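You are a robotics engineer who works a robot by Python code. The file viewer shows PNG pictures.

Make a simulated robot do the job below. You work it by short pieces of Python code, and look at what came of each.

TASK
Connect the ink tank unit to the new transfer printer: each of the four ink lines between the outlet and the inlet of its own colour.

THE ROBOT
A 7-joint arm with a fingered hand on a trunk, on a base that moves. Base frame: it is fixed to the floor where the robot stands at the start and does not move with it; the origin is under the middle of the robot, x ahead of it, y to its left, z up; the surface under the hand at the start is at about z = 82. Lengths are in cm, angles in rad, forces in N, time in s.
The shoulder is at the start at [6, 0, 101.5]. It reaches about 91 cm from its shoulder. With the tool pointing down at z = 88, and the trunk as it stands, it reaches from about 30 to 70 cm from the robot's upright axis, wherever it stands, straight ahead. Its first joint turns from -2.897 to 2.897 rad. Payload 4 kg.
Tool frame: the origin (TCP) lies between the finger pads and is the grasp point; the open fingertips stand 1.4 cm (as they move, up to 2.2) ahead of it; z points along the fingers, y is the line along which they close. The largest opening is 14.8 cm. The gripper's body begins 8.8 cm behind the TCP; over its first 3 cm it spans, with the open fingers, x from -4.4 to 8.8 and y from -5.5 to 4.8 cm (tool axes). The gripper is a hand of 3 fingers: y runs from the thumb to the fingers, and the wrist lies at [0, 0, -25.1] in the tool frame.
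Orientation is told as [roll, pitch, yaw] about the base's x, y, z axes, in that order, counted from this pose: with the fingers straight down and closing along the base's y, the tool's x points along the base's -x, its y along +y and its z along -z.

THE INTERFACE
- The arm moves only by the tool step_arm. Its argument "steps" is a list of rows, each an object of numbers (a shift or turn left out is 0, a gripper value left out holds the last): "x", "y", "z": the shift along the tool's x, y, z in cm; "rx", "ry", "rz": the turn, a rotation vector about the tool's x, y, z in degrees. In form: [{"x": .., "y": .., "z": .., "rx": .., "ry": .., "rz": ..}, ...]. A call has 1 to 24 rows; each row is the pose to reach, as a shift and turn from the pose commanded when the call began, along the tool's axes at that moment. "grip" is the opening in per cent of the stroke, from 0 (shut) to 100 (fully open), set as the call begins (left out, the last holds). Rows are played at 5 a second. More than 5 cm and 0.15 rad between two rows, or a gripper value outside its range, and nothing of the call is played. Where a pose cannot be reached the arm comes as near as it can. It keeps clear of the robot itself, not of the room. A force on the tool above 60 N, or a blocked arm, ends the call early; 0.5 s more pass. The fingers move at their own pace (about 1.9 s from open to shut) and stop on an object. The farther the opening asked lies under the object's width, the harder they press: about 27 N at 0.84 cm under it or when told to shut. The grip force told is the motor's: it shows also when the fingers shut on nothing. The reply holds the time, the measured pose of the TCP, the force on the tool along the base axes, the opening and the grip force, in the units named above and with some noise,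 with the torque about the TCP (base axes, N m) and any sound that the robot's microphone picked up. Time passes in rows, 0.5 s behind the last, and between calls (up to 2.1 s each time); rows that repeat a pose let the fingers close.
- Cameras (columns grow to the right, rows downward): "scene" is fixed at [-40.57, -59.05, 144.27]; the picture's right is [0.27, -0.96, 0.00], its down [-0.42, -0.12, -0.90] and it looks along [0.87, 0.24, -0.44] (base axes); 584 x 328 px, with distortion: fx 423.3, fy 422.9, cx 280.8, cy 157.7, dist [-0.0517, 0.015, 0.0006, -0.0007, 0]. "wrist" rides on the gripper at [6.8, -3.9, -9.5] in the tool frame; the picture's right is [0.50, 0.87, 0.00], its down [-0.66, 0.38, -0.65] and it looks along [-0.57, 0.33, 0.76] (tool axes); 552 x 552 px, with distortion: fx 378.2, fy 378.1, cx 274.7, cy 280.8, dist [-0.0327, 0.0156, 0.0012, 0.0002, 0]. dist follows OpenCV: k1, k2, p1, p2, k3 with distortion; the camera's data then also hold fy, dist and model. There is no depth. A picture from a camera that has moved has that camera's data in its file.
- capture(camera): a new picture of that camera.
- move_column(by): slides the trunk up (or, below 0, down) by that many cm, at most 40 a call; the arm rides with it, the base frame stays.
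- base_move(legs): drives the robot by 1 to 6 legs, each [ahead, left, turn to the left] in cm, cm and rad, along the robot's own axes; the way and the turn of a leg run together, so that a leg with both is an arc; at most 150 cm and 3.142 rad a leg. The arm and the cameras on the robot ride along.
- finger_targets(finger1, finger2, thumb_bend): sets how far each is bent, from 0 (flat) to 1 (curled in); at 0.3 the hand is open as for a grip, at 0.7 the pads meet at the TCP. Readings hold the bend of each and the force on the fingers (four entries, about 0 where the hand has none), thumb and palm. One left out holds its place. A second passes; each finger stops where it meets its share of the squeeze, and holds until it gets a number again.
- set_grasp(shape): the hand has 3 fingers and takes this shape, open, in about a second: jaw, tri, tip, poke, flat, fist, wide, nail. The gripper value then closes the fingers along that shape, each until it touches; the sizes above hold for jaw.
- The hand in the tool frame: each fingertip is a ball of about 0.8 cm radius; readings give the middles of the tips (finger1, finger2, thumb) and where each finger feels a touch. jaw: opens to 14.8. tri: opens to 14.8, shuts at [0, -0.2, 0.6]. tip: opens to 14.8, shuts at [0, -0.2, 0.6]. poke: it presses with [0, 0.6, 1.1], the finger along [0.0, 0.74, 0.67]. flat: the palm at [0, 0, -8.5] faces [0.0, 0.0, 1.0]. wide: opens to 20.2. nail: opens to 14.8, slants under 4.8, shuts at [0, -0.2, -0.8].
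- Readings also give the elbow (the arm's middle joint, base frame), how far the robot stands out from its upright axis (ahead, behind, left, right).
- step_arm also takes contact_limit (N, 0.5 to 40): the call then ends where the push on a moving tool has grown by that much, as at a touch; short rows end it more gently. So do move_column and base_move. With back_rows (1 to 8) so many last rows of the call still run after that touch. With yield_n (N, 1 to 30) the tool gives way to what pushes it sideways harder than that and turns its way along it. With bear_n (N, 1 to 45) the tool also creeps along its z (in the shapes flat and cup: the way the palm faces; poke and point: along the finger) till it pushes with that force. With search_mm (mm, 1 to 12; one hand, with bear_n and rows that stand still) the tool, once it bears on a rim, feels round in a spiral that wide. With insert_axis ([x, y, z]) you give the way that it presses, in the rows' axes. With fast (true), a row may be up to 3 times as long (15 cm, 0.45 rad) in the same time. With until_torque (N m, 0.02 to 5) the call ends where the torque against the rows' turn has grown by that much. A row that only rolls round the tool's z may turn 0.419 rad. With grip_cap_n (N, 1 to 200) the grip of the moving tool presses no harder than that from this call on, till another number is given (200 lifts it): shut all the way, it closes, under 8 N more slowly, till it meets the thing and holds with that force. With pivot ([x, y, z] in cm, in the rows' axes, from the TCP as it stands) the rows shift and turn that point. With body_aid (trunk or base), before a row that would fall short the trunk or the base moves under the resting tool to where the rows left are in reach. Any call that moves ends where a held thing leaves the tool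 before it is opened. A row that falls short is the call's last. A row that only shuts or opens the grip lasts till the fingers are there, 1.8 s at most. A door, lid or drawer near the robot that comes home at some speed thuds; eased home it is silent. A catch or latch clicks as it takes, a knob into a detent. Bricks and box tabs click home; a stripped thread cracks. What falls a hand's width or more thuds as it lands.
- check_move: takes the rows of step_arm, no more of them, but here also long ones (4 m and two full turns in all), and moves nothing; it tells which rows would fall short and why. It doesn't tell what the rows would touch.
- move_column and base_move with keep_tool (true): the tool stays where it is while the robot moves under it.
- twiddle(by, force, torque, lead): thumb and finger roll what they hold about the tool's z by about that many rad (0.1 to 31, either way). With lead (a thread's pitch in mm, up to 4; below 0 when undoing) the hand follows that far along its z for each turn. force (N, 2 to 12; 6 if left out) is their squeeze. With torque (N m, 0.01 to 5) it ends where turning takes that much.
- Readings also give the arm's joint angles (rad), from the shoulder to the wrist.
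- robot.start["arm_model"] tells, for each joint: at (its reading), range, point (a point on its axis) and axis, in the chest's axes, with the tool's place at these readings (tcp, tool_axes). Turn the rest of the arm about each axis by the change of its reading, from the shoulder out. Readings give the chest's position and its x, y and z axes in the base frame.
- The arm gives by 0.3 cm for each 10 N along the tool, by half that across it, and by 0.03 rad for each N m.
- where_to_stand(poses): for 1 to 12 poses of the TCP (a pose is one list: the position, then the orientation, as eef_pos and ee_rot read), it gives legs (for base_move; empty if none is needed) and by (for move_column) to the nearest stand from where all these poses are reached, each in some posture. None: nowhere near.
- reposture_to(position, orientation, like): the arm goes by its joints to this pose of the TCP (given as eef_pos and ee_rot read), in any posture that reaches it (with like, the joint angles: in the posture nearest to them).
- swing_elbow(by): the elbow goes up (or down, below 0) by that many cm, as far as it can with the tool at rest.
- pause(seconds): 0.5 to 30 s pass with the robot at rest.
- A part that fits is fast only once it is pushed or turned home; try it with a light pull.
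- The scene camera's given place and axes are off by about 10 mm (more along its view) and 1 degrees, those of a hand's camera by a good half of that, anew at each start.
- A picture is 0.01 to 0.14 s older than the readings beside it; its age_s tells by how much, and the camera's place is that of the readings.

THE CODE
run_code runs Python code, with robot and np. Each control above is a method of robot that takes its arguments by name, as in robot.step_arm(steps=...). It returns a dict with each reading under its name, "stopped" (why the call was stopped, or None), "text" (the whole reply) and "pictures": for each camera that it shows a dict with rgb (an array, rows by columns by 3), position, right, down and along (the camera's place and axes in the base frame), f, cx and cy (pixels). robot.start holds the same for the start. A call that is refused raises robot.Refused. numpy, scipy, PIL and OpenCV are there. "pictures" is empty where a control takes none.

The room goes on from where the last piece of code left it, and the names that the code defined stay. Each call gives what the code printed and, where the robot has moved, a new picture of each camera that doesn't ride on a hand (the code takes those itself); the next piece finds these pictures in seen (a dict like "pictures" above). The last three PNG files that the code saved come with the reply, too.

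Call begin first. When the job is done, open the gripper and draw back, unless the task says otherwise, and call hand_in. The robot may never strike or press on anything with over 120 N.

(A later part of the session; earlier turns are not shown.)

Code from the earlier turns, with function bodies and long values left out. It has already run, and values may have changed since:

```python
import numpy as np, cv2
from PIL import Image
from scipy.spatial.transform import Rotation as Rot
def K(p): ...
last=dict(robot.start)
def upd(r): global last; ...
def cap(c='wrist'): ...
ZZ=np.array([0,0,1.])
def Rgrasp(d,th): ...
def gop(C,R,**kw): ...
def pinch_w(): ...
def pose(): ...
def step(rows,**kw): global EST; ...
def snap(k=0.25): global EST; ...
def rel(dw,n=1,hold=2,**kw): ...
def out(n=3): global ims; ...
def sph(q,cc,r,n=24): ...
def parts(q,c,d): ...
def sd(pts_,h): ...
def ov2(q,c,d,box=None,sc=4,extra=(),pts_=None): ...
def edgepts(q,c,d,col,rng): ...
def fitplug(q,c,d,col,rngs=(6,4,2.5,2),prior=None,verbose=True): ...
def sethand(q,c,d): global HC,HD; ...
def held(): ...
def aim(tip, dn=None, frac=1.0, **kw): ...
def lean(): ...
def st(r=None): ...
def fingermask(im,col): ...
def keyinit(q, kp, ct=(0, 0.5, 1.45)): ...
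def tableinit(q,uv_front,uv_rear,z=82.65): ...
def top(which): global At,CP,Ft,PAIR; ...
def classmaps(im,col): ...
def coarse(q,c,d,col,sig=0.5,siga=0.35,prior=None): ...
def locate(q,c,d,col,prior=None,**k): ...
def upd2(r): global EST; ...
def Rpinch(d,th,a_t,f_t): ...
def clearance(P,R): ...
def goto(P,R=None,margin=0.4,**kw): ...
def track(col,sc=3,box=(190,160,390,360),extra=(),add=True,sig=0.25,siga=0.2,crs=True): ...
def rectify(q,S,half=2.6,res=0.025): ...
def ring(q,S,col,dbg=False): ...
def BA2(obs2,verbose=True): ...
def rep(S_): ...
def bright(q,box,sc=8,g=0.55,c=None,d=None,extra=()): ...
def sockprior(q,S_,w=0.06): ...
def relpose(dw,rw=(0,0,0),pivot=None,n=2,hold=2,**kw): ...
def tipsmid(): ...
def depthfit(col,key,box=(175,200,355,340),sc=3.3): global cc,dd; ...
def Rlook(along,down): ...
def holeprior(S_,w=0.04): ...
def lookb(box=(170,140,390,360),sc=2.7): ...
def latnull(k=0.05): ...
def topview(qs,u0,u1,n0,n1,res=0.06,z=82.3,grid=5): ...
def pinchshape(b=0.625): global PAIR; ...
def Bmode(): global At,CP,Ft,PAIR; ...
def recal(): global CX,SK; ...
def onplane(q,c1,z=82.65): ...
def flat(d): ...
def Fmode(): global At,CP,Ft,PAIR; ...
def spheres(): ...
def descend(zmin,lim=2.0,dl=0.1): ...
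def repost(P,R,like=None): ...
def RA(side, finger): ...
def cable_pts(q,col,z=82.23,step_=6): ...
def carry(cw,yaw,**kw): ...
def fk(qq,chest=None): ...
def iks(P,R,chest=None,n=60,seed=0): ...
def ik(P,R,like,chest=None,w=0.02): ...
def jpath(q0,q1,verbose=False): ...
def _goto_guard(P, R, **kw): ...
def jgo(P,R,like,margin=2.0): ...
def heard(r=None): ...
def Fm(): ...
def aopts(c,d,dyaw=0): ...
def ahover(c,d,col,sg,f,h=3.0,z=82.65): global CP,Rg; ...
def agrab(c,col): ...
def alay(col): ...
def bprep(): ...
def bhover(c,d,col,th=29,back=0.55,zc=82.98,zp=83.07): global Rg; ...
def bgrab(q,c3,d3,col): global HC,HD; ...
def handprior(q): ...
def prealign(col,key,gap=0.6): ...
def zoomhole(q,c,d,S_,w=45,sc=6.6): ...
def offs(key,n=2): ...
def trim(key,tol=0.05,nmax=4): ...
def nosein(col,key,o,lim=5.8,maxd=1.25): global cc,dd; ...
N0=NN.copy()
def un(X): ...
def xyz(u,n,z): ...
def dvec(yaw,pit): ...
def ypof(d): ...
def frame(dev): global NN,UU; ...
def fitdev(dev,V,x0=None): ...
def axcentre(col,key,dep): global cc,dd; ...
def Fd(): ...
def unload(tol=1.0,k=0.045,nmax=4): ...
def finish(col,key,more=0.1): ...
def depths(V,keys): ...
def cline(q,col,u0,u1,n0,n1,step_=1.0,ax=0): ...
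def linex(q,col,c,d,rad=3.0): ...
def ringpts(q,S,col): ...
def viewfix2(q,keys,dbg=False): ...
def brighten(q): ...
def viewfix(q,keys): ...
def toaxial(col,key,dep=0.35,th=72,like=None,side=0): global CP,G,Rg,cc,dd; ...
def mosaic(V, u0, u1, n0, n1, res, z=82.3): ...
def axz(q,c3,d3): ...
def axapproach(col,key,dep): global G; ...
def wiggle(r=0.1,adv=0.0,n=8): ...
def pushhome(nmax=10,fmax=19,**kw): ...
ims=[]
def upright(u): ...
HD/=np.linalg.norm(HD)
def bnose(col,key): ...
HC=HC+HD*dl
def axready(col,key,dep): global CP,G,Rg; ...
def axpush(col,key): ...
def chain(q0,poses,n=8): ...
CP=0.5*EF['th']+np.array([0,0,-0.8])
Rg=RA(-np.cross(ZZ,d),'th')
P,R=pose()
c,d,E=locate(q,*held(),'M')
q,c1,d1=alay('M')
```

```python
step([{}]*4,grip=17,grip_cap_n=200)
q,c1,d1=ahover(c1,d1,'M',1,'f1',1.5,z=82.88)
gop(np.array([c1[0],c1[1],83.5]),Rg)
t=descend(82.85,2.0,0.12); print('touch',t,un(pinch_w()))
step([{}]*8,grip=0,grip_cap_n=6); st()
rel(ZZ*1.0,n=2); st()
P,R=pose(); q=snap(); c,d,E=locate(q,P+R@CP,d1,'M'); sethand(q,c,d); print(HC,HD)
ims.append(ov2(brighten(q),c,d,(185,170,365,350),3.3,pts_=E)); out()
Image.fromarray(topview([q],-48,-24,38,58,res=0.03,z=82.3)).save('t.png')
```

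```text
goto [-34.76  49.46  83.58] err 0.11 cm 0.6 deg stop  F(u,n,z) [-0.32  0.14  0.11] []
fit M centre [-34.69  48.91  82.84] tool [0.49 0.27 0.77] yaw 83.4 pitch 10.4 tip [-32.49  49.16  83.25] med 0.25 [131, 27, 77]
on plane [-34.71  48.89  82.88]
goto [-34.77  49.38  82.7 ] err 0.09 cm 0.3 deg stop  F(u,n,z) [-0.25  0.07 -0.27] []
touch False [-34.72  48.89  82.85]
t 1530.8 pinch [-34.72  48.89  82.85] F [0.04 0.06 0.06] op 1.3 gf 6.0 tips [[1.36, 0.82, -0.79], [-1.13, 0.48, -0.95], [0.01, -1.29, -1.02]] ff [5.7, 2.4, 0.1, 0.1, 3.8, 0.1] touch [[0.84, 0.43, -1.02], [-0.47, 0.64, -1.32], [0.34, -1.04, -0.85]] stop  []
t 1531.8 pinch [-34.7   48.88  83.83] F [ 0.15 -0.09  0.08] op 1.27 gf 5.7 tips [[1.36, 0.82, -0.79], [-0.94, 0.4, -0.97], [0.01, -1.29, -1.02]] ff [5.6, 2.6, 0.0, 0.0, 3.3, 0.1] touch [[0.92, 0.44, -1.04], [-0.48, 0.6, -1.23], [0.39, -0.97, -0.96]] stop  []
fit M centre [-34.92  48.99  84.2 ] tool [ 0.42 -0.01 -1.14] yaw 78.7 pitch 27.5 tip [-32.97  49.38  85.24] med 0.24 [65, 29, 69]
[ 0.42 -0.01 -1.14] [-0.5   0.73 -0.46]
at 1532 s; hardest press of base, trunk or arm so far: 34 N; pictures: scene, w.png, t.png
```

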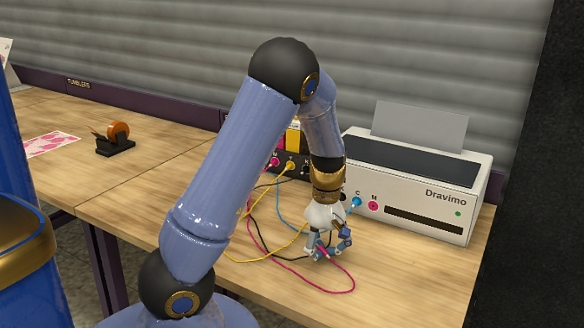

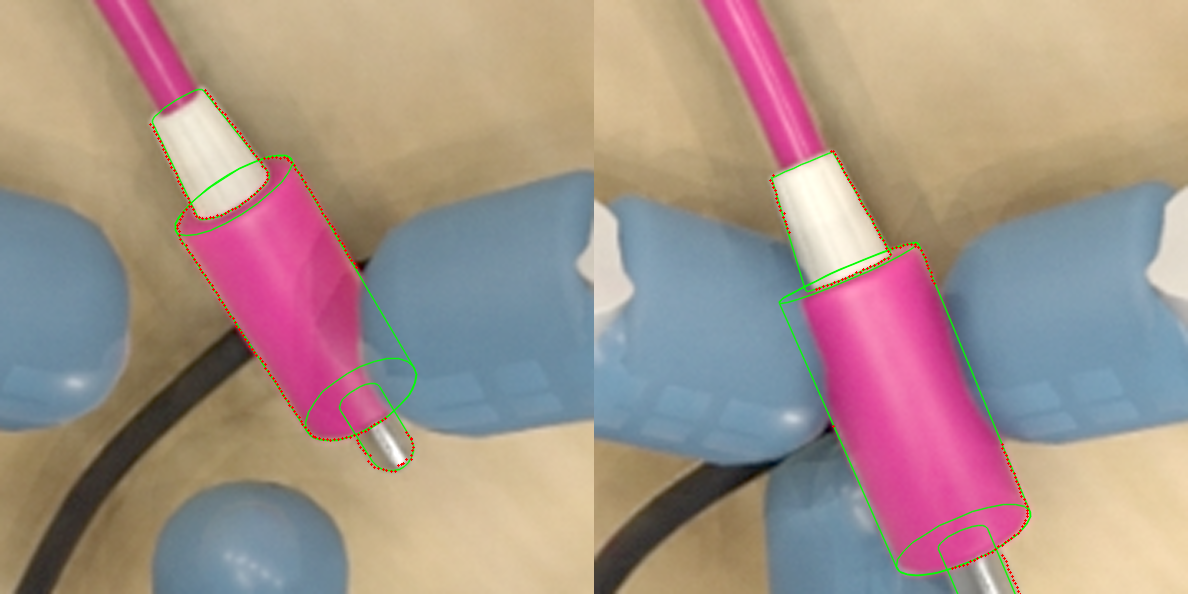

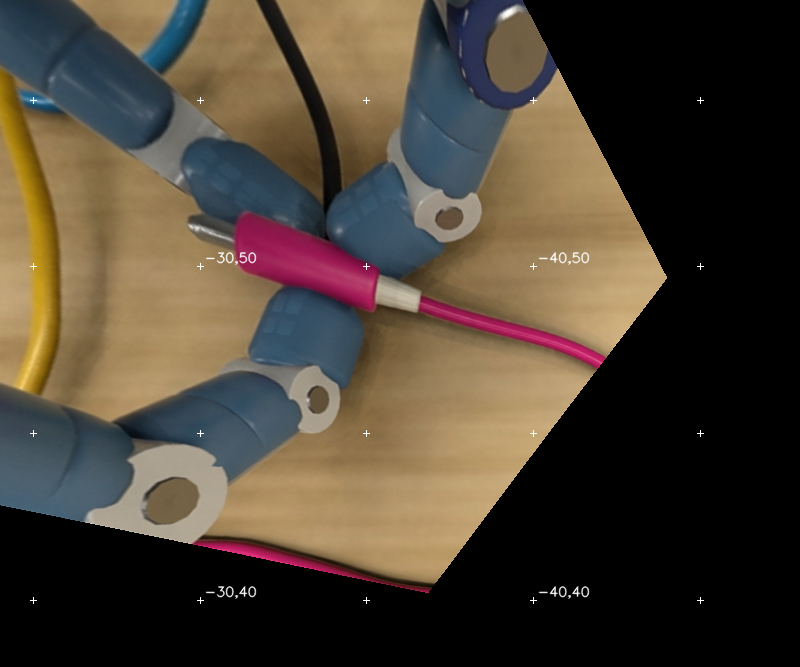

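```python
carry(xyz(-34.25,48.8,84.1),np.radians(82))
t=descend(82.7,1.5,0.12); print('touch',t,un(pinch_w()),un(held()[0]))
rel(ZZ*0.1); step([{}]*6,grip=14); step([{}]*5,grip=24); rel(ZZ*1.8,n=2)
c,d=held(); c=c.copy(); c[2]=82.98
q=snap(); c1,d1,E=locate(q,c,flat(d),'M'); print(un(onplane(q,c1,82.98)))
ims.append(ov2(brighten(q),c1,d1,(165,150,385,370),3.3,pts_=E)); out()
Image.fromarray(topview([q],-48,-24,38,58,res=0.03,z=82.3)).save('t.png')
```

```text
goto [-34.06  49.17  82.96] err 0.13 cm 0.2 deg stop  F(u,n,z) [-0.52 -0.47  0.34] []
touch True [-34.12  48.77  82.83] [-34.34  48.9   83.17]
fit M centre [-34.32  49.03  82.78] tool [ 0.29 -0.11  1.21] yaw 81.9 pitch 10.9 tip [-32.14  49.34  83.2 ] med 0.25 [172, 27, 75]
[-34.44  48.95  82.98]
at 1540 s; hardest press of base, trunk or arm so far: 34 N; pictures: scene, w.png, t.png
```

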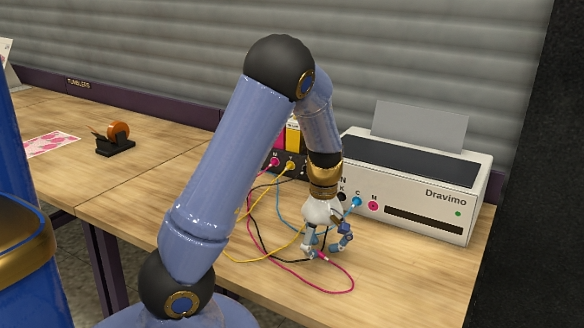

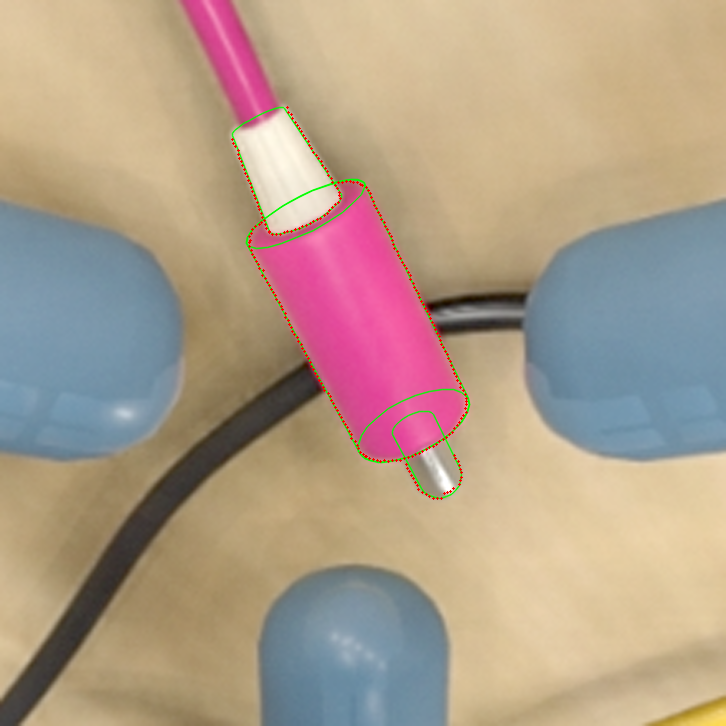

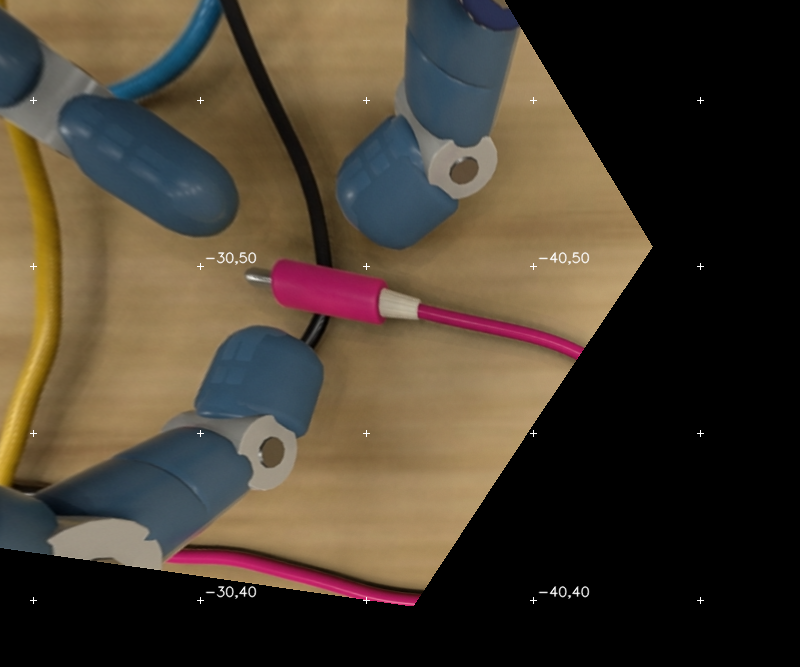

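```python
step([{}]*4,grip=17,grip_cap_n=200)
q,c1,d1=ahover(c1,d1,'M',1,'f1',1.5,z=82.87)
ax=np.cross(d1,ZZ); Rg=Rot.from_rotvec(ax*np.radians(8)).as_matrix()@Rg
gop(np.array([c1[0],c1[1],83.6]),Rg)
t=descend(83.05,2.0,0.12); print('touch',t,un(pinch_w()))
step([{}]*8,grip=0,grip_cap_n=6); st()
rel(ZZ*1.5,n=2); st()
P,R=pose(); q=snap(); c,d,E=locate(q,P+R@CP,dvec(ypof(d1)[0],0.2),'M'); sethand(q,c,d); print(HC,HD)
ims.append(ov2(brighten(q),c,d,(185,170,365,350),3.3,pts_=E)); out()
Image.fromarray(topview([q],-48,-24,38,58,res=0.03,z=82.3)).save('t.png')
```

```text
goto [-34.39  49.53  83.57] err 0.12 cm 0.4 deg stop  F(u,n,z) [0.14 0.14 0.11] []
fit M centre [-34.35  49.01  82.83] tool [0.45 0.26 0.77] yaw 81.8 pitch 10.5 tip [-32.16  49.33  83.24] med 0.23 [132, 28, 77]
on plane [-34.37  49.    82.87]
goto [-34.33  49.51  82.81] err 0.09 cm 0.3 deg stop  F(u,n,z) [ 0.33  0.13 -0.11] []
touch False [-34.37  49.    83.06]
t 1546.6 pinch [-34.36  49.02  83.07] F [-0.04  0.11  0.16] op 1.05 gf 6.1 tips [[1.06, 0.59, -0.9], [-1.13, 0.49, -1.03], [0.1, -1.09, -1.03]] ff [4.5, 3.5, 0.1, 0.0, 1.5, 0.1] touch [[0.91, 0.4, -0.89], [-0.59, 0.29, -0.85], [0.26, -0.87, -0.97]] stop  []
t 1547.6 pinch [-34.4   48.99  84.57] F [-0.37  0.21  0.41] op 0.95 gf 6.6 tips [[1.12, 0.5, -0.79], [-1.08, 0.39, -0.95], [0.1, -1.09, -1.03]] ff [5.3, 4.1, 0.0, 0.0, 1.7, 0.0] touch [[0.85, 0.3, -0.91], [-0.52, 0.24, -0.81], [0.33, -0.88, -0.87]] stop  []
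fit M centre [-35.15  49.1   84.44] tool [ 0.59 -0.47 -0.79] yaw 75.5 pitch 11.1 tip [-33.02  49.66  84.88] med 0.23 [47, 14, 86]
[ 0.59 -0.47 -0.79] [-0.59  0.81 -0.05]
at 1548 s; hardest press of base, trunk or arm so far: 34 N; pictures: scene, w.png, t.png
```

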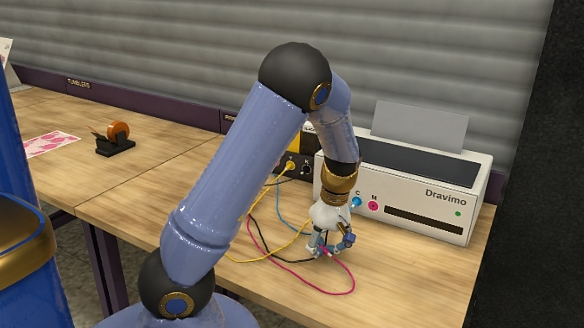

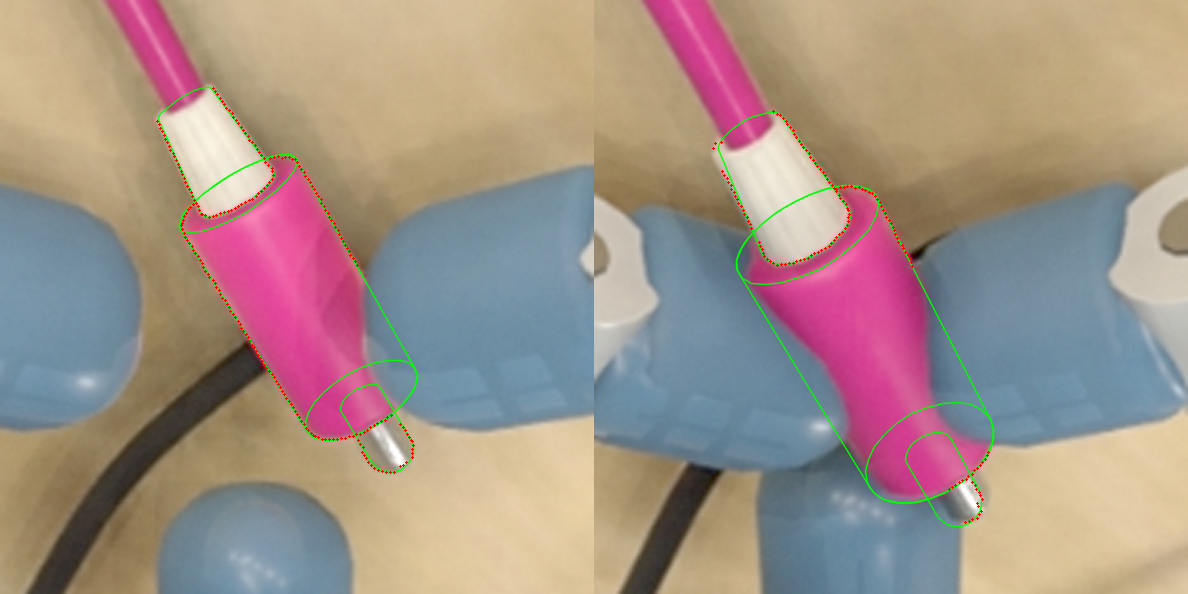

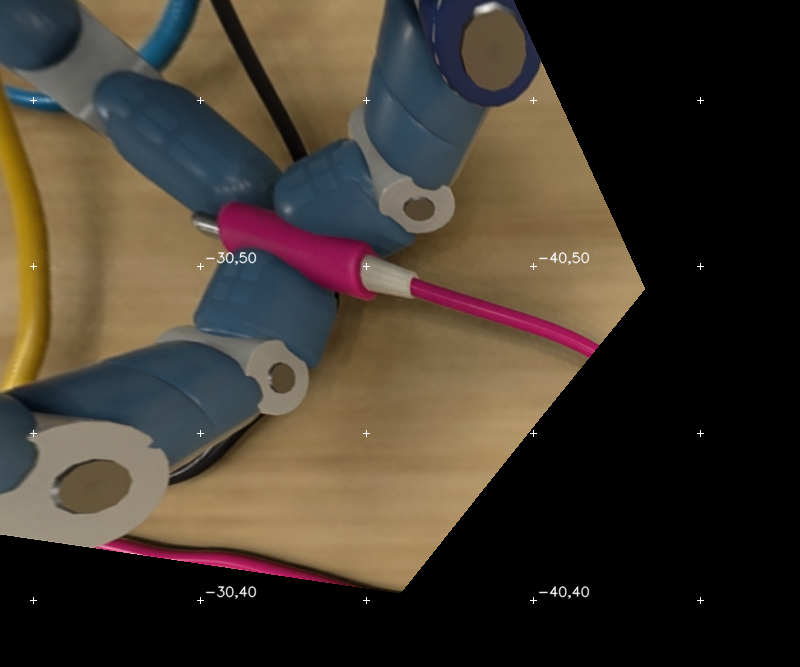

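```python
aim(xyz(-30.0,48.9,84.6),dvec(np.radians(84),np.radians(2)))
q=snap(); c,d,E=locate(q,*held(),'M'); sethand(q,c,d); print(HC,HD,last['finger forces'])
Image.fromarray(topview([q],-42,-26,42,56,res=0.02,z=82.25,grid=1)).save('t.png')
print(un(q['position']),cline(q,'K',-36,-31,44,54,0.7,ax=1).round(2).tolist())
```

```text
goto [-31.54  48.92  83.72] err 0.09 cm 0.1 deg stop  F(u,n,z) [0.07 0.14 0.1 ] []
fit M centre [-32.24  48.68  84.48] tool [ 0.58 -0.47 -0.75] yaw 83.7 pitch 2.4 tip [-30.    48.93  84.57] med 0.24 [47, 11, 83]
[ 0.58 -0.47 -0.75] [-0.59  0.8  -0.06] [5.2, 4.0, 0.0, 0.0, 1.8, 0.1]
[-38.13  45.22  93.14] [[-31.07, 44.65], [-31.34, 45.1], [-32.02, 45.77], [-32.68, 46.49], [-33.19, 47.3], [-33.62, 47.86], [-33.84, 48.51], [-33.83, 49.83], [-33.88, 50.33]]
at 1549 s; hardest press of base, trunk or arm so far: 34 N; pictures: scene, t.png
```

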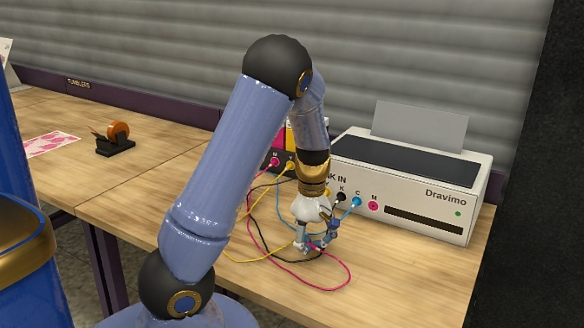

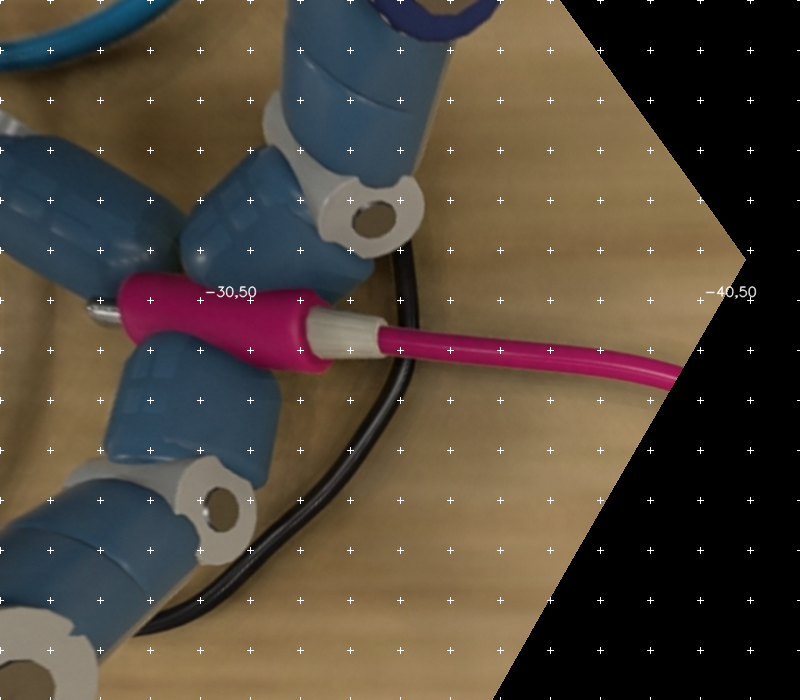

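```python
carry(xyz(-33.95,48.9,84.0),np.radians(83))
t=descend(82.95,1.2,0.1); print('touch',t,un(pinch_w()),un(held()[0]))
step([{}]*6,grip=14); step([{}]*5,grip=24); rel(ZZ*1.8,n=2)
c,d=held(); c=c.copy(); c[2]=82.98
q=snap(); c1,d1,E=locate(q,c,flat(d),'M'); print(un(onplane(q,c1,82.98)))
ims.append(ov2(brighten(q),c1,d1,(165,150,385,370),3.3,pts_=E)); out()
Image.fromarray(topview([q],-42,-26,42,56,res=0.02,z=82.25,grid=1)).save('t.png')
```

```text
goto [-33.27  49.16  83.23] err 0.07 cm 0.2 deg stop  F(u,n,z) [0.12 0.12 0.2 ] []
touch True [-33.26  48.75  83.08] [-33.95  48.98  83.04]
fit M centre [-32.8   49.62  82.52] tool [-0.59  0.2   1.52] yaw 64.1 pitch -52.1 tip [-31.56  50.23  80.74] med 0.00 [2, 0, 0]
[-33.1   49.45  82.98]
at 1558 s; hardest press of base, trunk or arm so far: 34 N; pictures: scene, w.png, t.png
```

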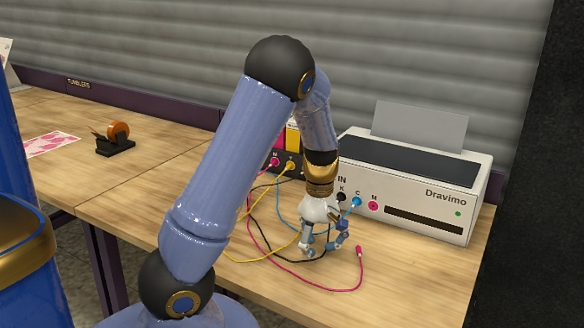

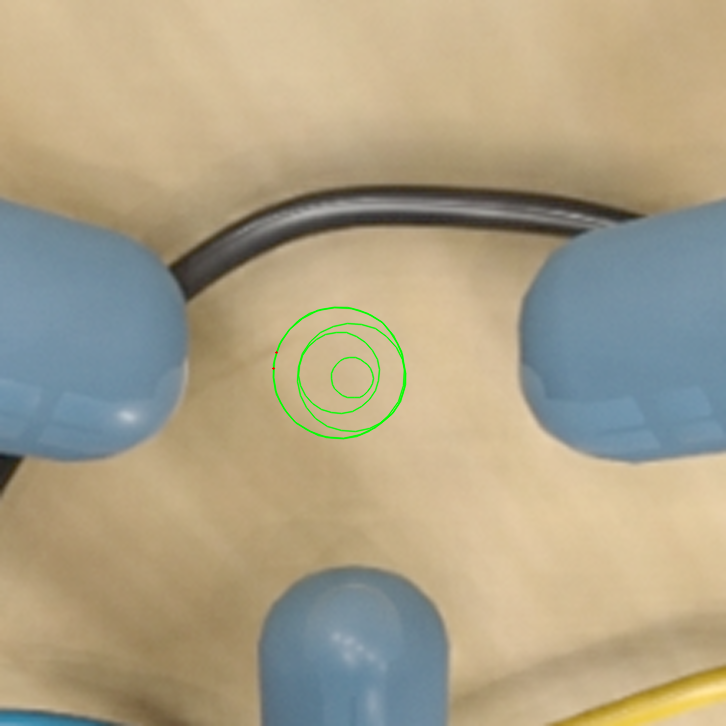

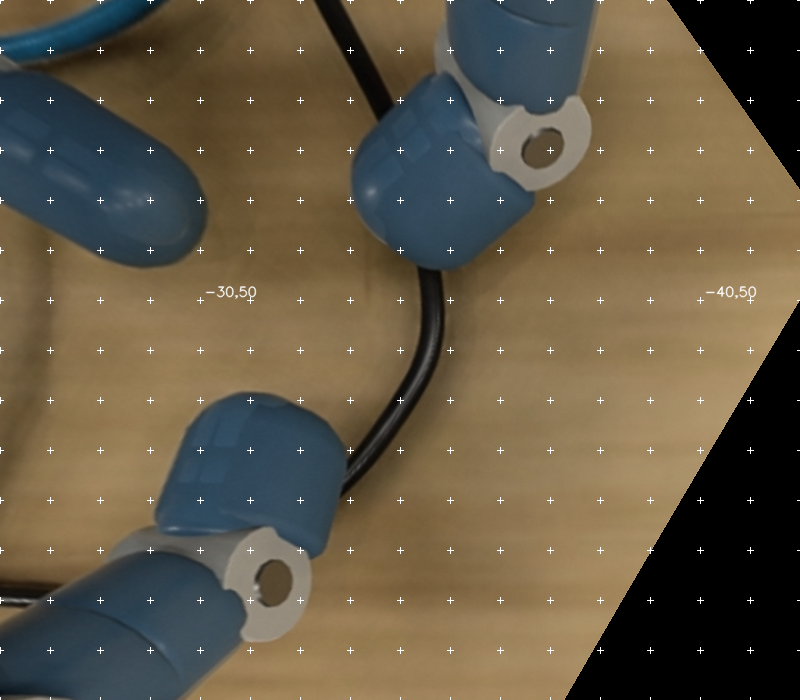

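```python
goto(pose()[0]+ZZ*4); 
Rv=RA(np.cross(ZZ,dvec(np.radians(0),0)),'f1')
V=[]
for u,n,z in [(-40,50,95),(-34,46,96)]:
    goto(xyz(u,n,z),Rv); V.append(snap())
print(last['joint angles'])
Image.fromarray(mosaic(V,-58,-15,34,66,0.04)).save('t.png'); Image.fromarray(np.hstack([v['rgb'] for v in V])).save('w.png')
```

```text
goto [-33.24  49.24  88.05] err 0.15 cm 0.1 deg stop  F(u,n,z) [-0.03 -0.16  0.35] []
goto [-40.  50.  95.] err 0.16 cm 0.1 deg stop  F(u,n,z) [-0.04  0.1   0.1 ] []
goto [-34.  46.  96.] err 0.16 cm 0.3 deg stop  F(u,n,z) [ 0.52 -0.46  0.36] []
[0.56, 0.066, 0.443, 2.046, -0.035, 1.033, -0.618]
at 1565 s; hardest press of base, trunk or arm so far: 34 N; pictures: scene, t.png, w.png
```

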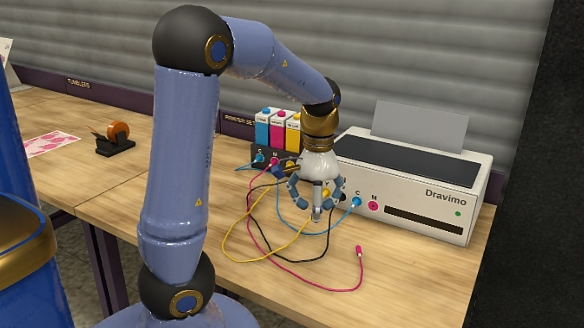

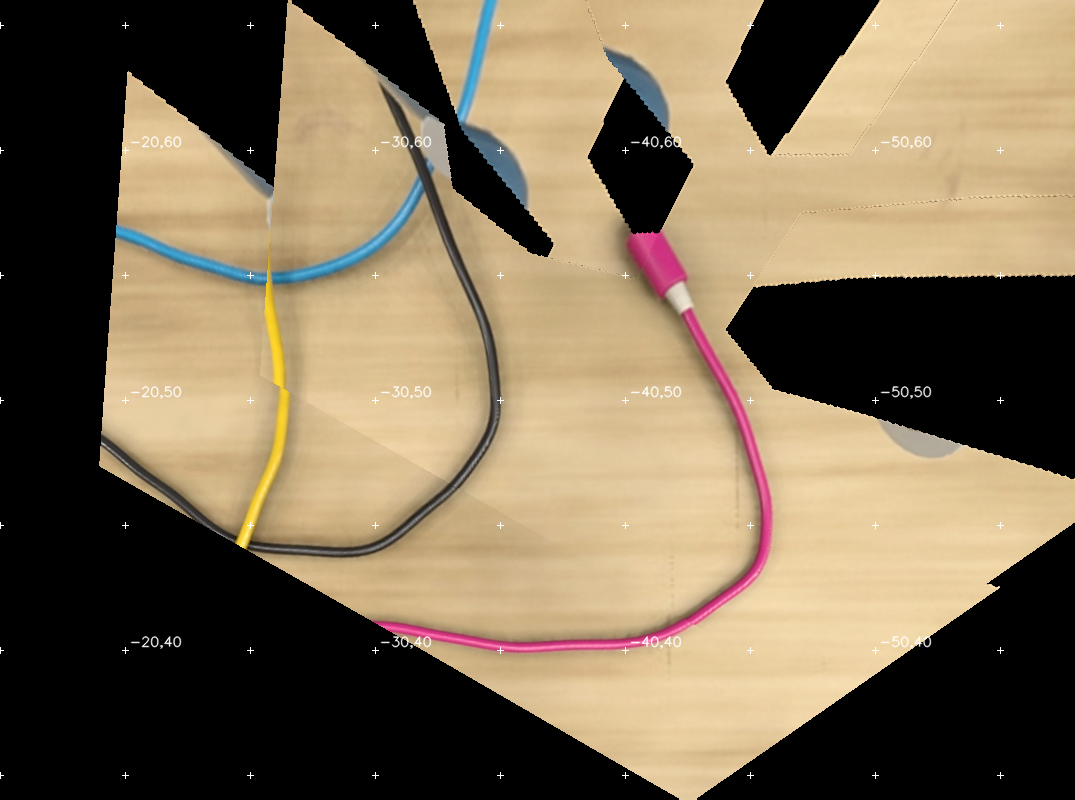

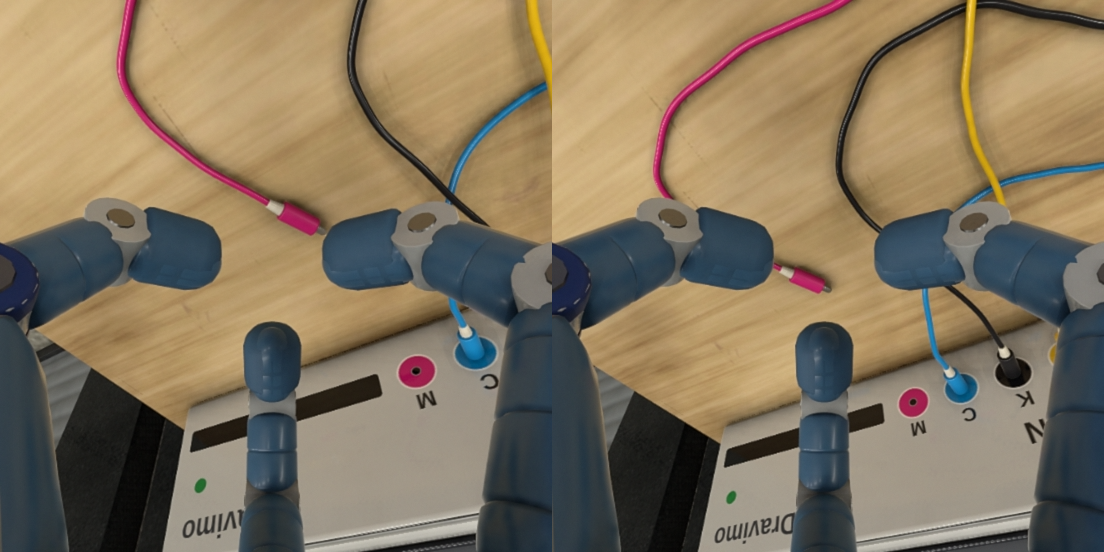

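```python
step([{}]*4,grip=17,grip_cap_n=200)
c=xyz(-41.1,55.6,82.65); d=dvec(np.radians(28),0)
c,d,E=locate(V[0],c,d,'M'); c=onplane(V[0],c,82.65); d=flat(d)
q,c1,d1=ahover(c,d,'M',1,'f1',3)
q,c1,d1=ahover(c1,d1,'M',1,'f1',1.6); print(last['joint angles'],un(np.array(last['elbow'])))
agrab(c1,'M')
P,R=pose(); q=snap(); c,d,E=locate(q,P+R@CP,d1,'M'); sethand(q,c,d); print(HC,HD)
ims.append(ov2(brighten(q),c,d,(185,170,365,350),3.3,pts_=E)); out()
```

```text
fit M centre [-41.29  55.66  82.27] tool [-3.97  4.25 12.73] yaw 31.2 pitch 3.4 tip [-40.12  57.58  82.4 ] med 0.23 [87, 14, 24]
goto [-41.63  55.7   84.85] err 0.22 cm 0.2 deg stop  F(u,n,z) [-0.42  0.06  0.2 ] []
fit M centre [-41.17  55.46  82.63] tool [0.46 0.24 2.14] yaw 30.2 pitch -0.0 tip [-40.04  57.4   82.63] med 0.23 [124, 0, 69]
on plane [-41.17  55.45  82.65]
goto [-41.61  55.7   83.45] err 0.13 cm 0.4 deg stop  F(u,n,z) [ 0.02  0.2  -0.13] []
fit M centre [-41.27  55.44  82.58] tool [0.42 0.19 0.87] yaw 30.5 pitch -0.1 tip [-40.13  57.37  82.58] med 0.23 [124, 13, 78]
on plane [-41.28  55.39  82.65]
[0.6, 0.581, 0.436, 1.787, -0.325, 0.838, -1.051] [-39.95  29.24 127.35]
goto [-41.71  55.64  82.6 ] err 0.22 cm 0.1 deg stop  F(u,n,z) [-0.23 -0.13 -0.17] []
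touch True [-41.28  55.43  82.81]
t 1575.0 pinch [-41.33  55.3   82.61] F [ 0.08 -0.31  2.35] op 1.61 gf 5.8 tips [[1.28, 0.8, -0.87], [-1.24, 0.61, -0.99], [0.01, -1.53, -0.83]] ff [8.4, 2.0, 0.1, 0.1, 4.9, 0.1] touch [[0.94, 0.56, -0.71], [-0.74, 0.72, -1.02], [0.39, -1.22, -0.83]] stop  []
t 1575.9 pinch [-41.33  55.31  84.22] F [-0.3  -0.33  0.1 ] op 1.54 gf 5.6 tips [[1.42, 0.77, -0.89], [-1.06, 0.62, -0.9], [0.01, -1.53, -0.83]] ff [6.0, 1.7, 0.0, 0.1, 4.4, 0.0] touch [[0.91, 0.45, -0.87], [-0.8, 0.8, -0.91], [0.49, -1.12, -0.92]] stop  []
fit M centre [-41.38  55.68  83.86] tool [ 0.09  0.35 -0.46] yaw 28.2 pitch 3.4 tip [-40.32  57.65  83.99] med 0.23 [69, 22, 55]
[ 0.09  0.35 -0.46] [-0.53  0.85 -0.06]
at 1576 s; hardest press of base, trunk or arm so far: 34 N; pictures: scene, w.png
```

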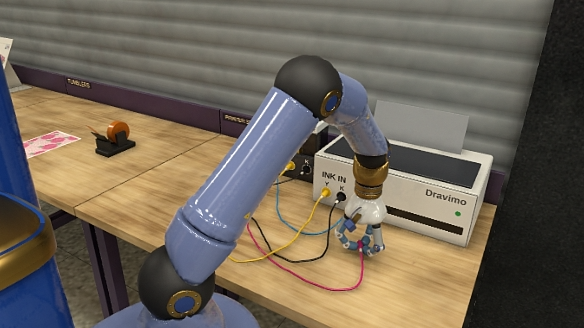

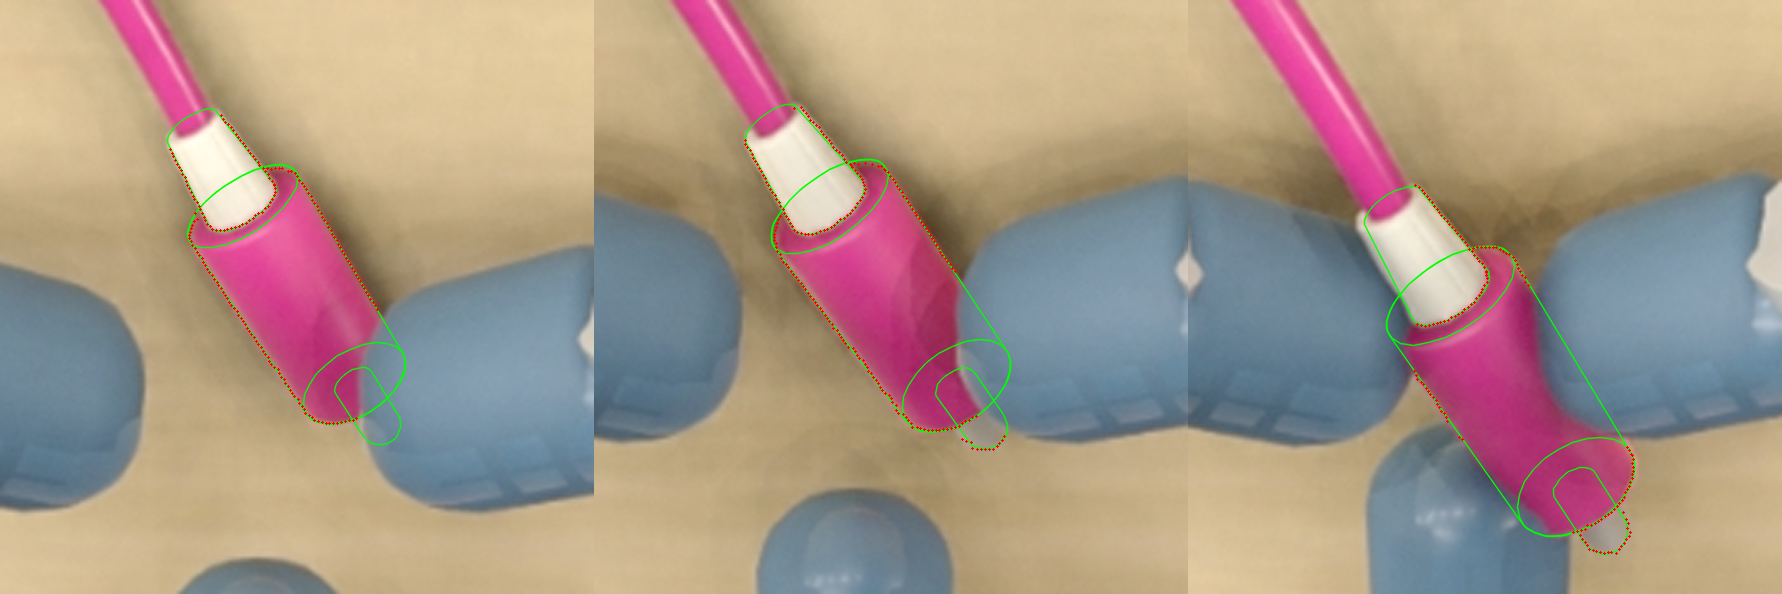

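```python
Sx=[]
def sc_():
    s=cap('scene'); Sx.append(cv2.resize(s['rgb'][190:320,220:400],None,fx=3,fy=3,interpolation=cv2.INTER_CUBIC))
for u,n,z,y in [(-37.5,51,84.4,70),(-33,46,84.4,105),(-31,42.5,84.3,135)]:
    carry(xyz(u,n,z),np.radians(y)); print(last['joint angles'],last['finger forces'],un(np.array(last['elbow'])))
upd(robot.pause(seconds=4)); sc_()
for u,n,z,y in [(-32,46,84.3,100),(-32.5,48.5,84.5,78)]:
    carry(xyz(u,n,z),np.radians(y)); sc_()
q=snap(); c,d,E=locate(q,*held(),'M'); sethand(q,c,d); print(HC,HD,last['finger forces'])
Image.fromarray(topview([q],-46,-26,40,56,res=0.02,z=82.25,grid=1)).save('t.png'); Image.fromarray(np.hstack(Sx)).save('s.png')
```

```text
goto [-37.83  51.16  83.94] err 0.11 cm 0.4 deg stop  F(u,n,z) [ 0.02 -0.21  0.04] []
[0.737, 0.49, 0.637, 1.993, -0.4, 0.789, -1.641] [5.6, 1.5, 0.1, 0.0, 4.3, 0.1] [-40.32  26.06 129.6 ]
goto [-33.17  46.32  83.94] err 0.07 cm 0.3 deg stop  F(u,n,z) [ 0.01 -0.66 -0.13] []
[0.827, 0.401, 0.827, 2.196, -0.454, 0.719, -2.075] [5.8, 1.5, 0.0, 0.0, 4.3, 0.0] [-39.13  22.95 131.1 ]
goto [-30.99  42.87  83.84] err 0.09 cm 0.4 deg stop  F(u,n,z) [ 0.25 -0.17 -0.23] []
[0.951, 0.358, 1.005, 2.32, -0.489, 0.684, -2.485] [5.8, 1.8, 0.1, 0.0, 4.3, 0.0] [-38.81  21.29 132.35]
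goto [-32.2   46.3   83.84] err 0.16 cm 0.3 deg stop  F(u,n,z) [-0.11  0.11 -0.21] []
goto [-32.8   48.71  84.04] err 0.23 cm 0.3 deg stop  F(u,n,z) [-0.23  0.28 -0.18] []
fit M centre [-32.45  48.5   84.6 ] tool [ 0.09  0.36 -0.5 ] yaw 77.2 pitch 2.2 tip [-30.26  49.    84.69] med 0.21 [72, 19, 55]
[ 0.09  0.36 -0.5 ] [-0.54  0.84 -0.04] [5.9, 1.7, 0.1, 0.0, 4.2, 0.0]
at 1591 s; hardest press of base, trunk or arm so far: 34 N; pictures: scene, t.png, s.png
```

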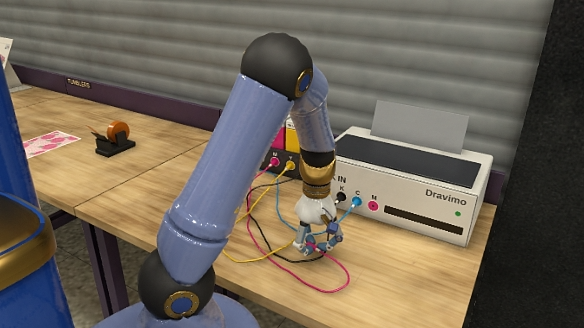

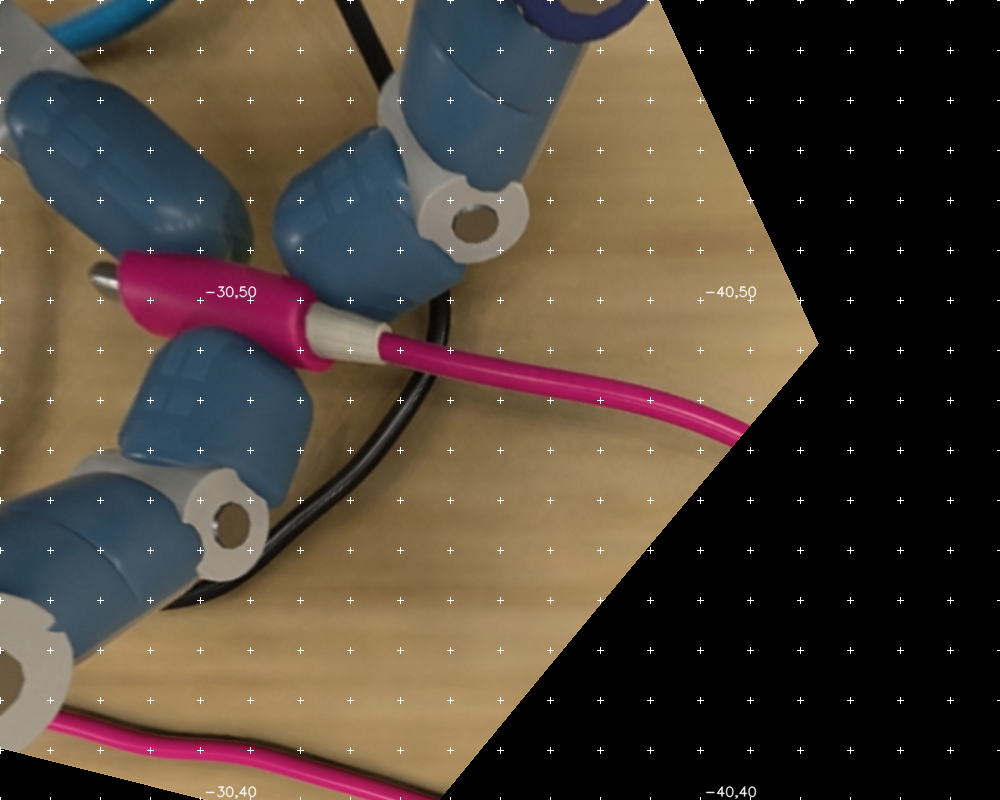

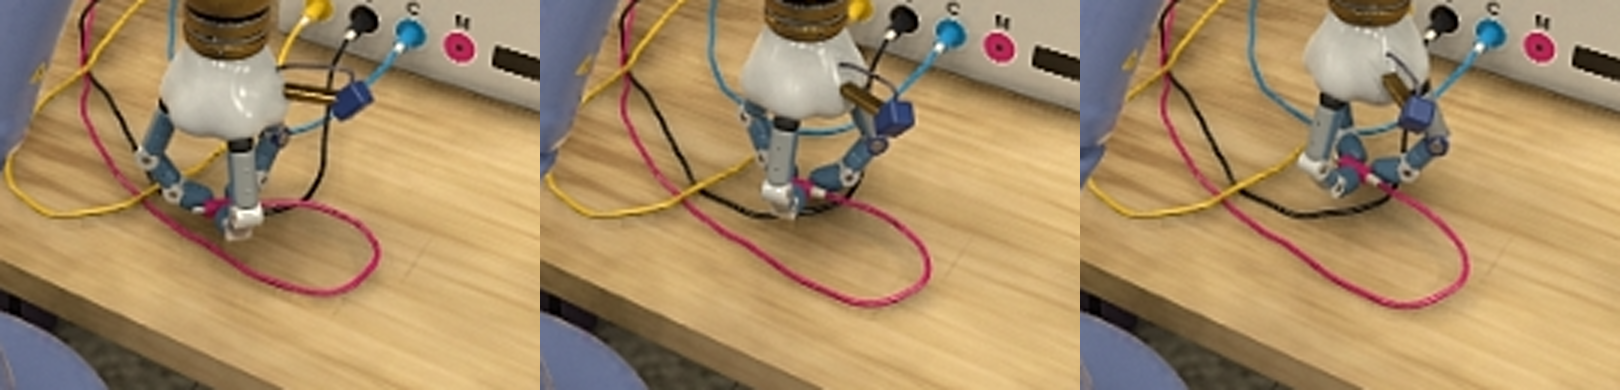

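```python
carry(xyz(-34.4,48.8,84.0),np.radians(74))
t=descend(82.8,1.2,0.1); print('touch',t,un(pinch_w()),un(held()[0]))
rel(ZZ*0.12)
c,d=held()
for g in (13,17):
    step([{}]*7,grip=g); st()
    q=snap(); c,d,E=locate(q,c,d,'M'); ims.append(ov2(brighten(q),c,d,(165,150,385,370),3,pts_=E))
out()
Image.fromarray(topview([q],-42,-26,42,56,res=0.02,z=82.25,grid=1)).save('t.png')
```

```text
goto [-34.72  48.99  83.5 ] err 0.20 cm 0.2 deg stop  F(u,n,z) [ 0.23 -0.25 -0.19] []
touch True [-34.54  48.57  83.05] [-34.34  48.87  82.75]
t 1598.3 pinch [-34.59  48.5   83.2 ] F [-0.01  0.09 -0.09] op 2.01 gf 0.1 tips [[1.54, 0.94, -0.84], [-1.54, 0.94, -0.75], [-0.02, -1.85, -0.83]] ff [0.1, 0.1, 0.0, 0.0, 0.1, 0.0] touch None stop  []
fit M centre [-34.65  48.59  83.08] tool [ 0.33  0.14 -0.65] yaw 74.5 pitch 5.1 tip [-32.49  49.19  83.28] med 0.21 [95, 15, 72]
t 1600.1 pinch [-34.59  48.44  83.23] F [-0.11 -0.15 -0.09] op 2.39 gf 0.1 tips [[1.8, 1.15, -0.78], [-1.76, 1.0, -0.75], [-0.05, -1.96, -0.78]] ff [0.0, 0.0, 0.1, 0.0, 0.1, 0.0] touch None stop  []
fit M centre [-34.71  48.57  83.11] tool [ 0.33  0.08 -0.66] yaw 75.4 pitch 6.9 tip [-32.55  49.13  83.39] med 0.20 [152, 17, 87]
at 1600 s; hardest press of base, trunk or arm so far: 34 N; pictures: scene, w.png, t.png
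```

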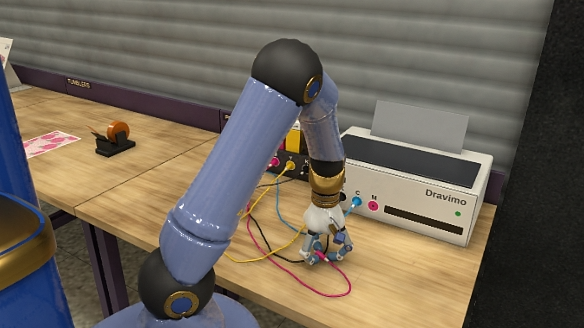

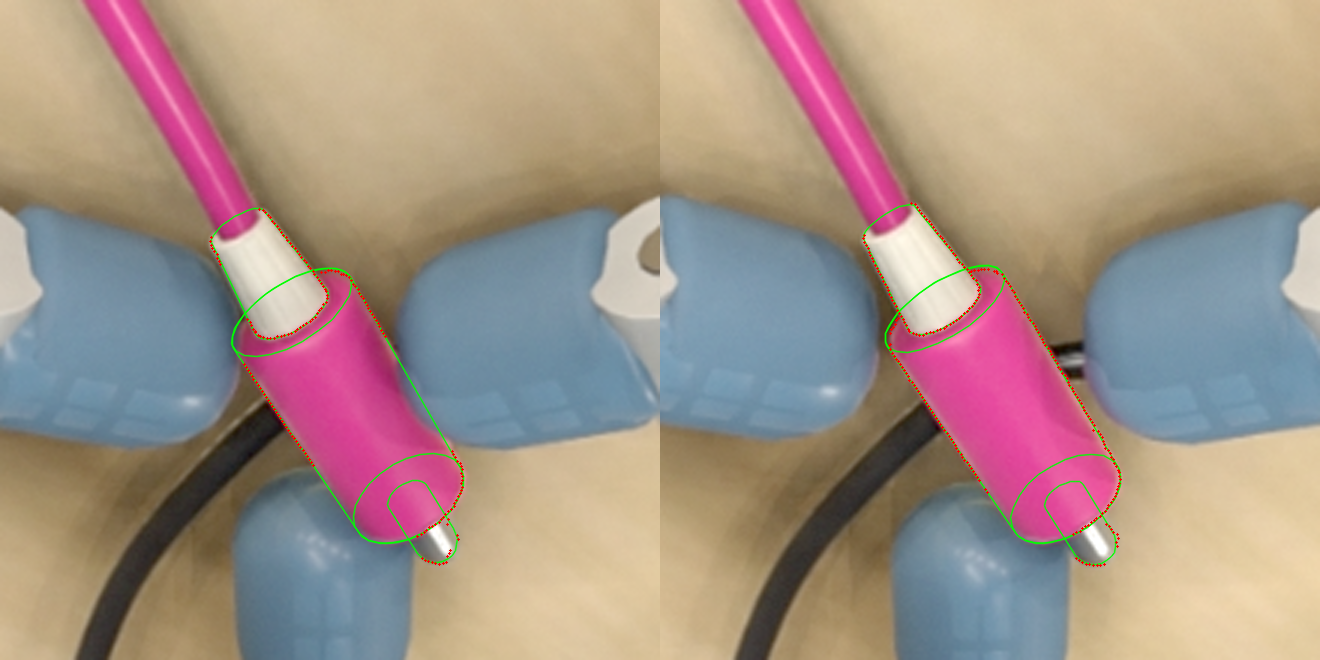

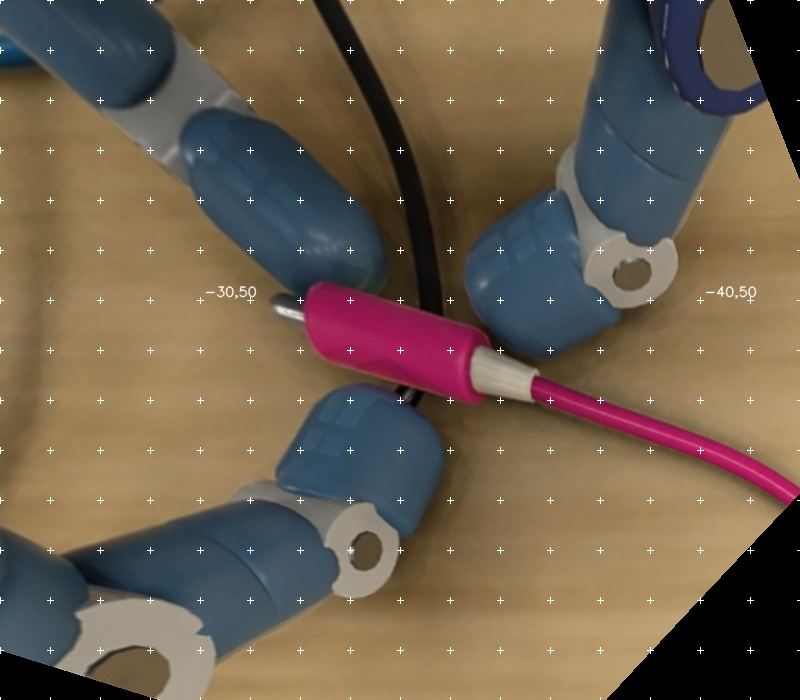

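```python
step([{}]*6,grip=24); rel(ZZ*1.8,n=3); upd(robot.pause(seconds=1))
q=snap(); c1,d1,E=locate(q,c,d,'M'); print(un(onplane(q,c1,82.98)))
ims.append(ov2(brighten(q),c1,d1,(165,150,385,370),3,pts_=E)); out()
qq=np.array(last['joint angles'])
Bmode(); Rg=Rgrasp(d1,33); G=c1-0.55*flat(d1)
R2=Rgrasp(dvec(np.radians(40),0),28);R3=Rgrasp(N0,26)
chain(qq,[(G+ZZ*3.5-Rg@CP,Rg),(G-Rg@CP,Rg),(G+3*ZZ-Rg@CP,Rg),(xyz(-39,55,87)-R2@CP,R2),(xyz(-41,62,87)-R3@CP,R3)],3)
```

```text
fit M centre [-34.7   48.64  83.  ] tool [0.26 0.11 1.2 ] yaw 75.9 pitch 7.8 tip [-32.54  49.18  83.31] med 0.24 [169, 22, 74]
[-34.69  48.65  82.98]
turn 44.845870102815056
[ 0.91  0.45  0.75  2.07 -0.16  0.76 -1.77] 0.000 [-41.  23. 130.] (np.float64(9.544659767045232), 'palm-table')
[ 1.09  0.5   0.82  2.06  0.03  0.79 -1.85] 0.000 [-44.  22. 130.] (np.float64(9.726886460829121), 'palm-table')
[ 1.25  0.57  0.87  2.06  0.2   0.81 -1.9 ] 0.000 [-48.  20. 128.] (np.float64(9.185998069351797), 'cam-table')
turn 0.0
[ 1.23  0.6   0.85  2.07  0.18  0.78 -1.9 ] 0.000 [-48.  20. 128.] (np.float64(8.019407412119918), 'cam-table')
[ 1.22  0.62  0.84  2.08  0.17  0.75 -1.9 ] 0.000 [-49.  21. 127.] (np.float64(6.852740745453261), 'cam-table')
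[ 1.2   0.65  0.82  2.08  0.16  0.72 -1.91] 0.000 [-49.  21. 127.] (np.float64(5.686074078786589), 'cam-table')
turn 0.0
[ 1.22  0.63  0.84  2.08  0.17  0.75 -1.9 ] 0.000 [-49.  21. 127.] (np.float64(6.686074078786589), 'cam-table')
[ 1.23  0.6   0.85  2.07  0.18  0.77 -1.9 ] 0.000 [-48.  21. 128.] (np.float64(7.686074078786589), 'cam-table')
[ 1.24  0.58  0.86  2.07  0.19  0.8  -1.9 ] 0.000 [-48.  20. 128.] (np.float64(8.68607407878659), 'cam-table')
turn 36.225576356137715
[ 1.22  0.53  0.83  2.08  0.25  0.7  -1.76] 0.000 [-47.  20. 129.] (np.float64(9.345489193070279), 'cam-table')
[ 1.16  0.49  0.78  2.08  0.3   0.61 -1.6 ] 0.000 [-45.  20. 130.] (np.float64(9.960787075802827), 'cam-table')
[ 1.07  0.44  0.71  2.08  0.32  0.52 -1.41] 0.000 [-43.  21. 131.] (np.float64(10.520602164078952), 'cam-table')
turn 40.047923778234235
[ 0.93  0.41  0.59  2.08  0.33  0.42 -1.15] 0.000 [-41.  22. 131.] (np.float64(9.524916660916489), 'f2dj-printer')
[ 0.71  0.39  0.41  2.05  0.29  0.35 -0.84] 0.000 [-39.  24. 131.] (np.float64(7.890793308565748), 'f2dj-printer')
[ 0.42  0.4   0.15  1.99  0.21  0.32 -0.47] 0.000 [-36.  26. 131.] (np.float64(6.377569272826712), 'f2dj-printer')
at 1604 s; hardest press of base, trunk or arm so far: 34 N; pictures: scene, w.png
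```

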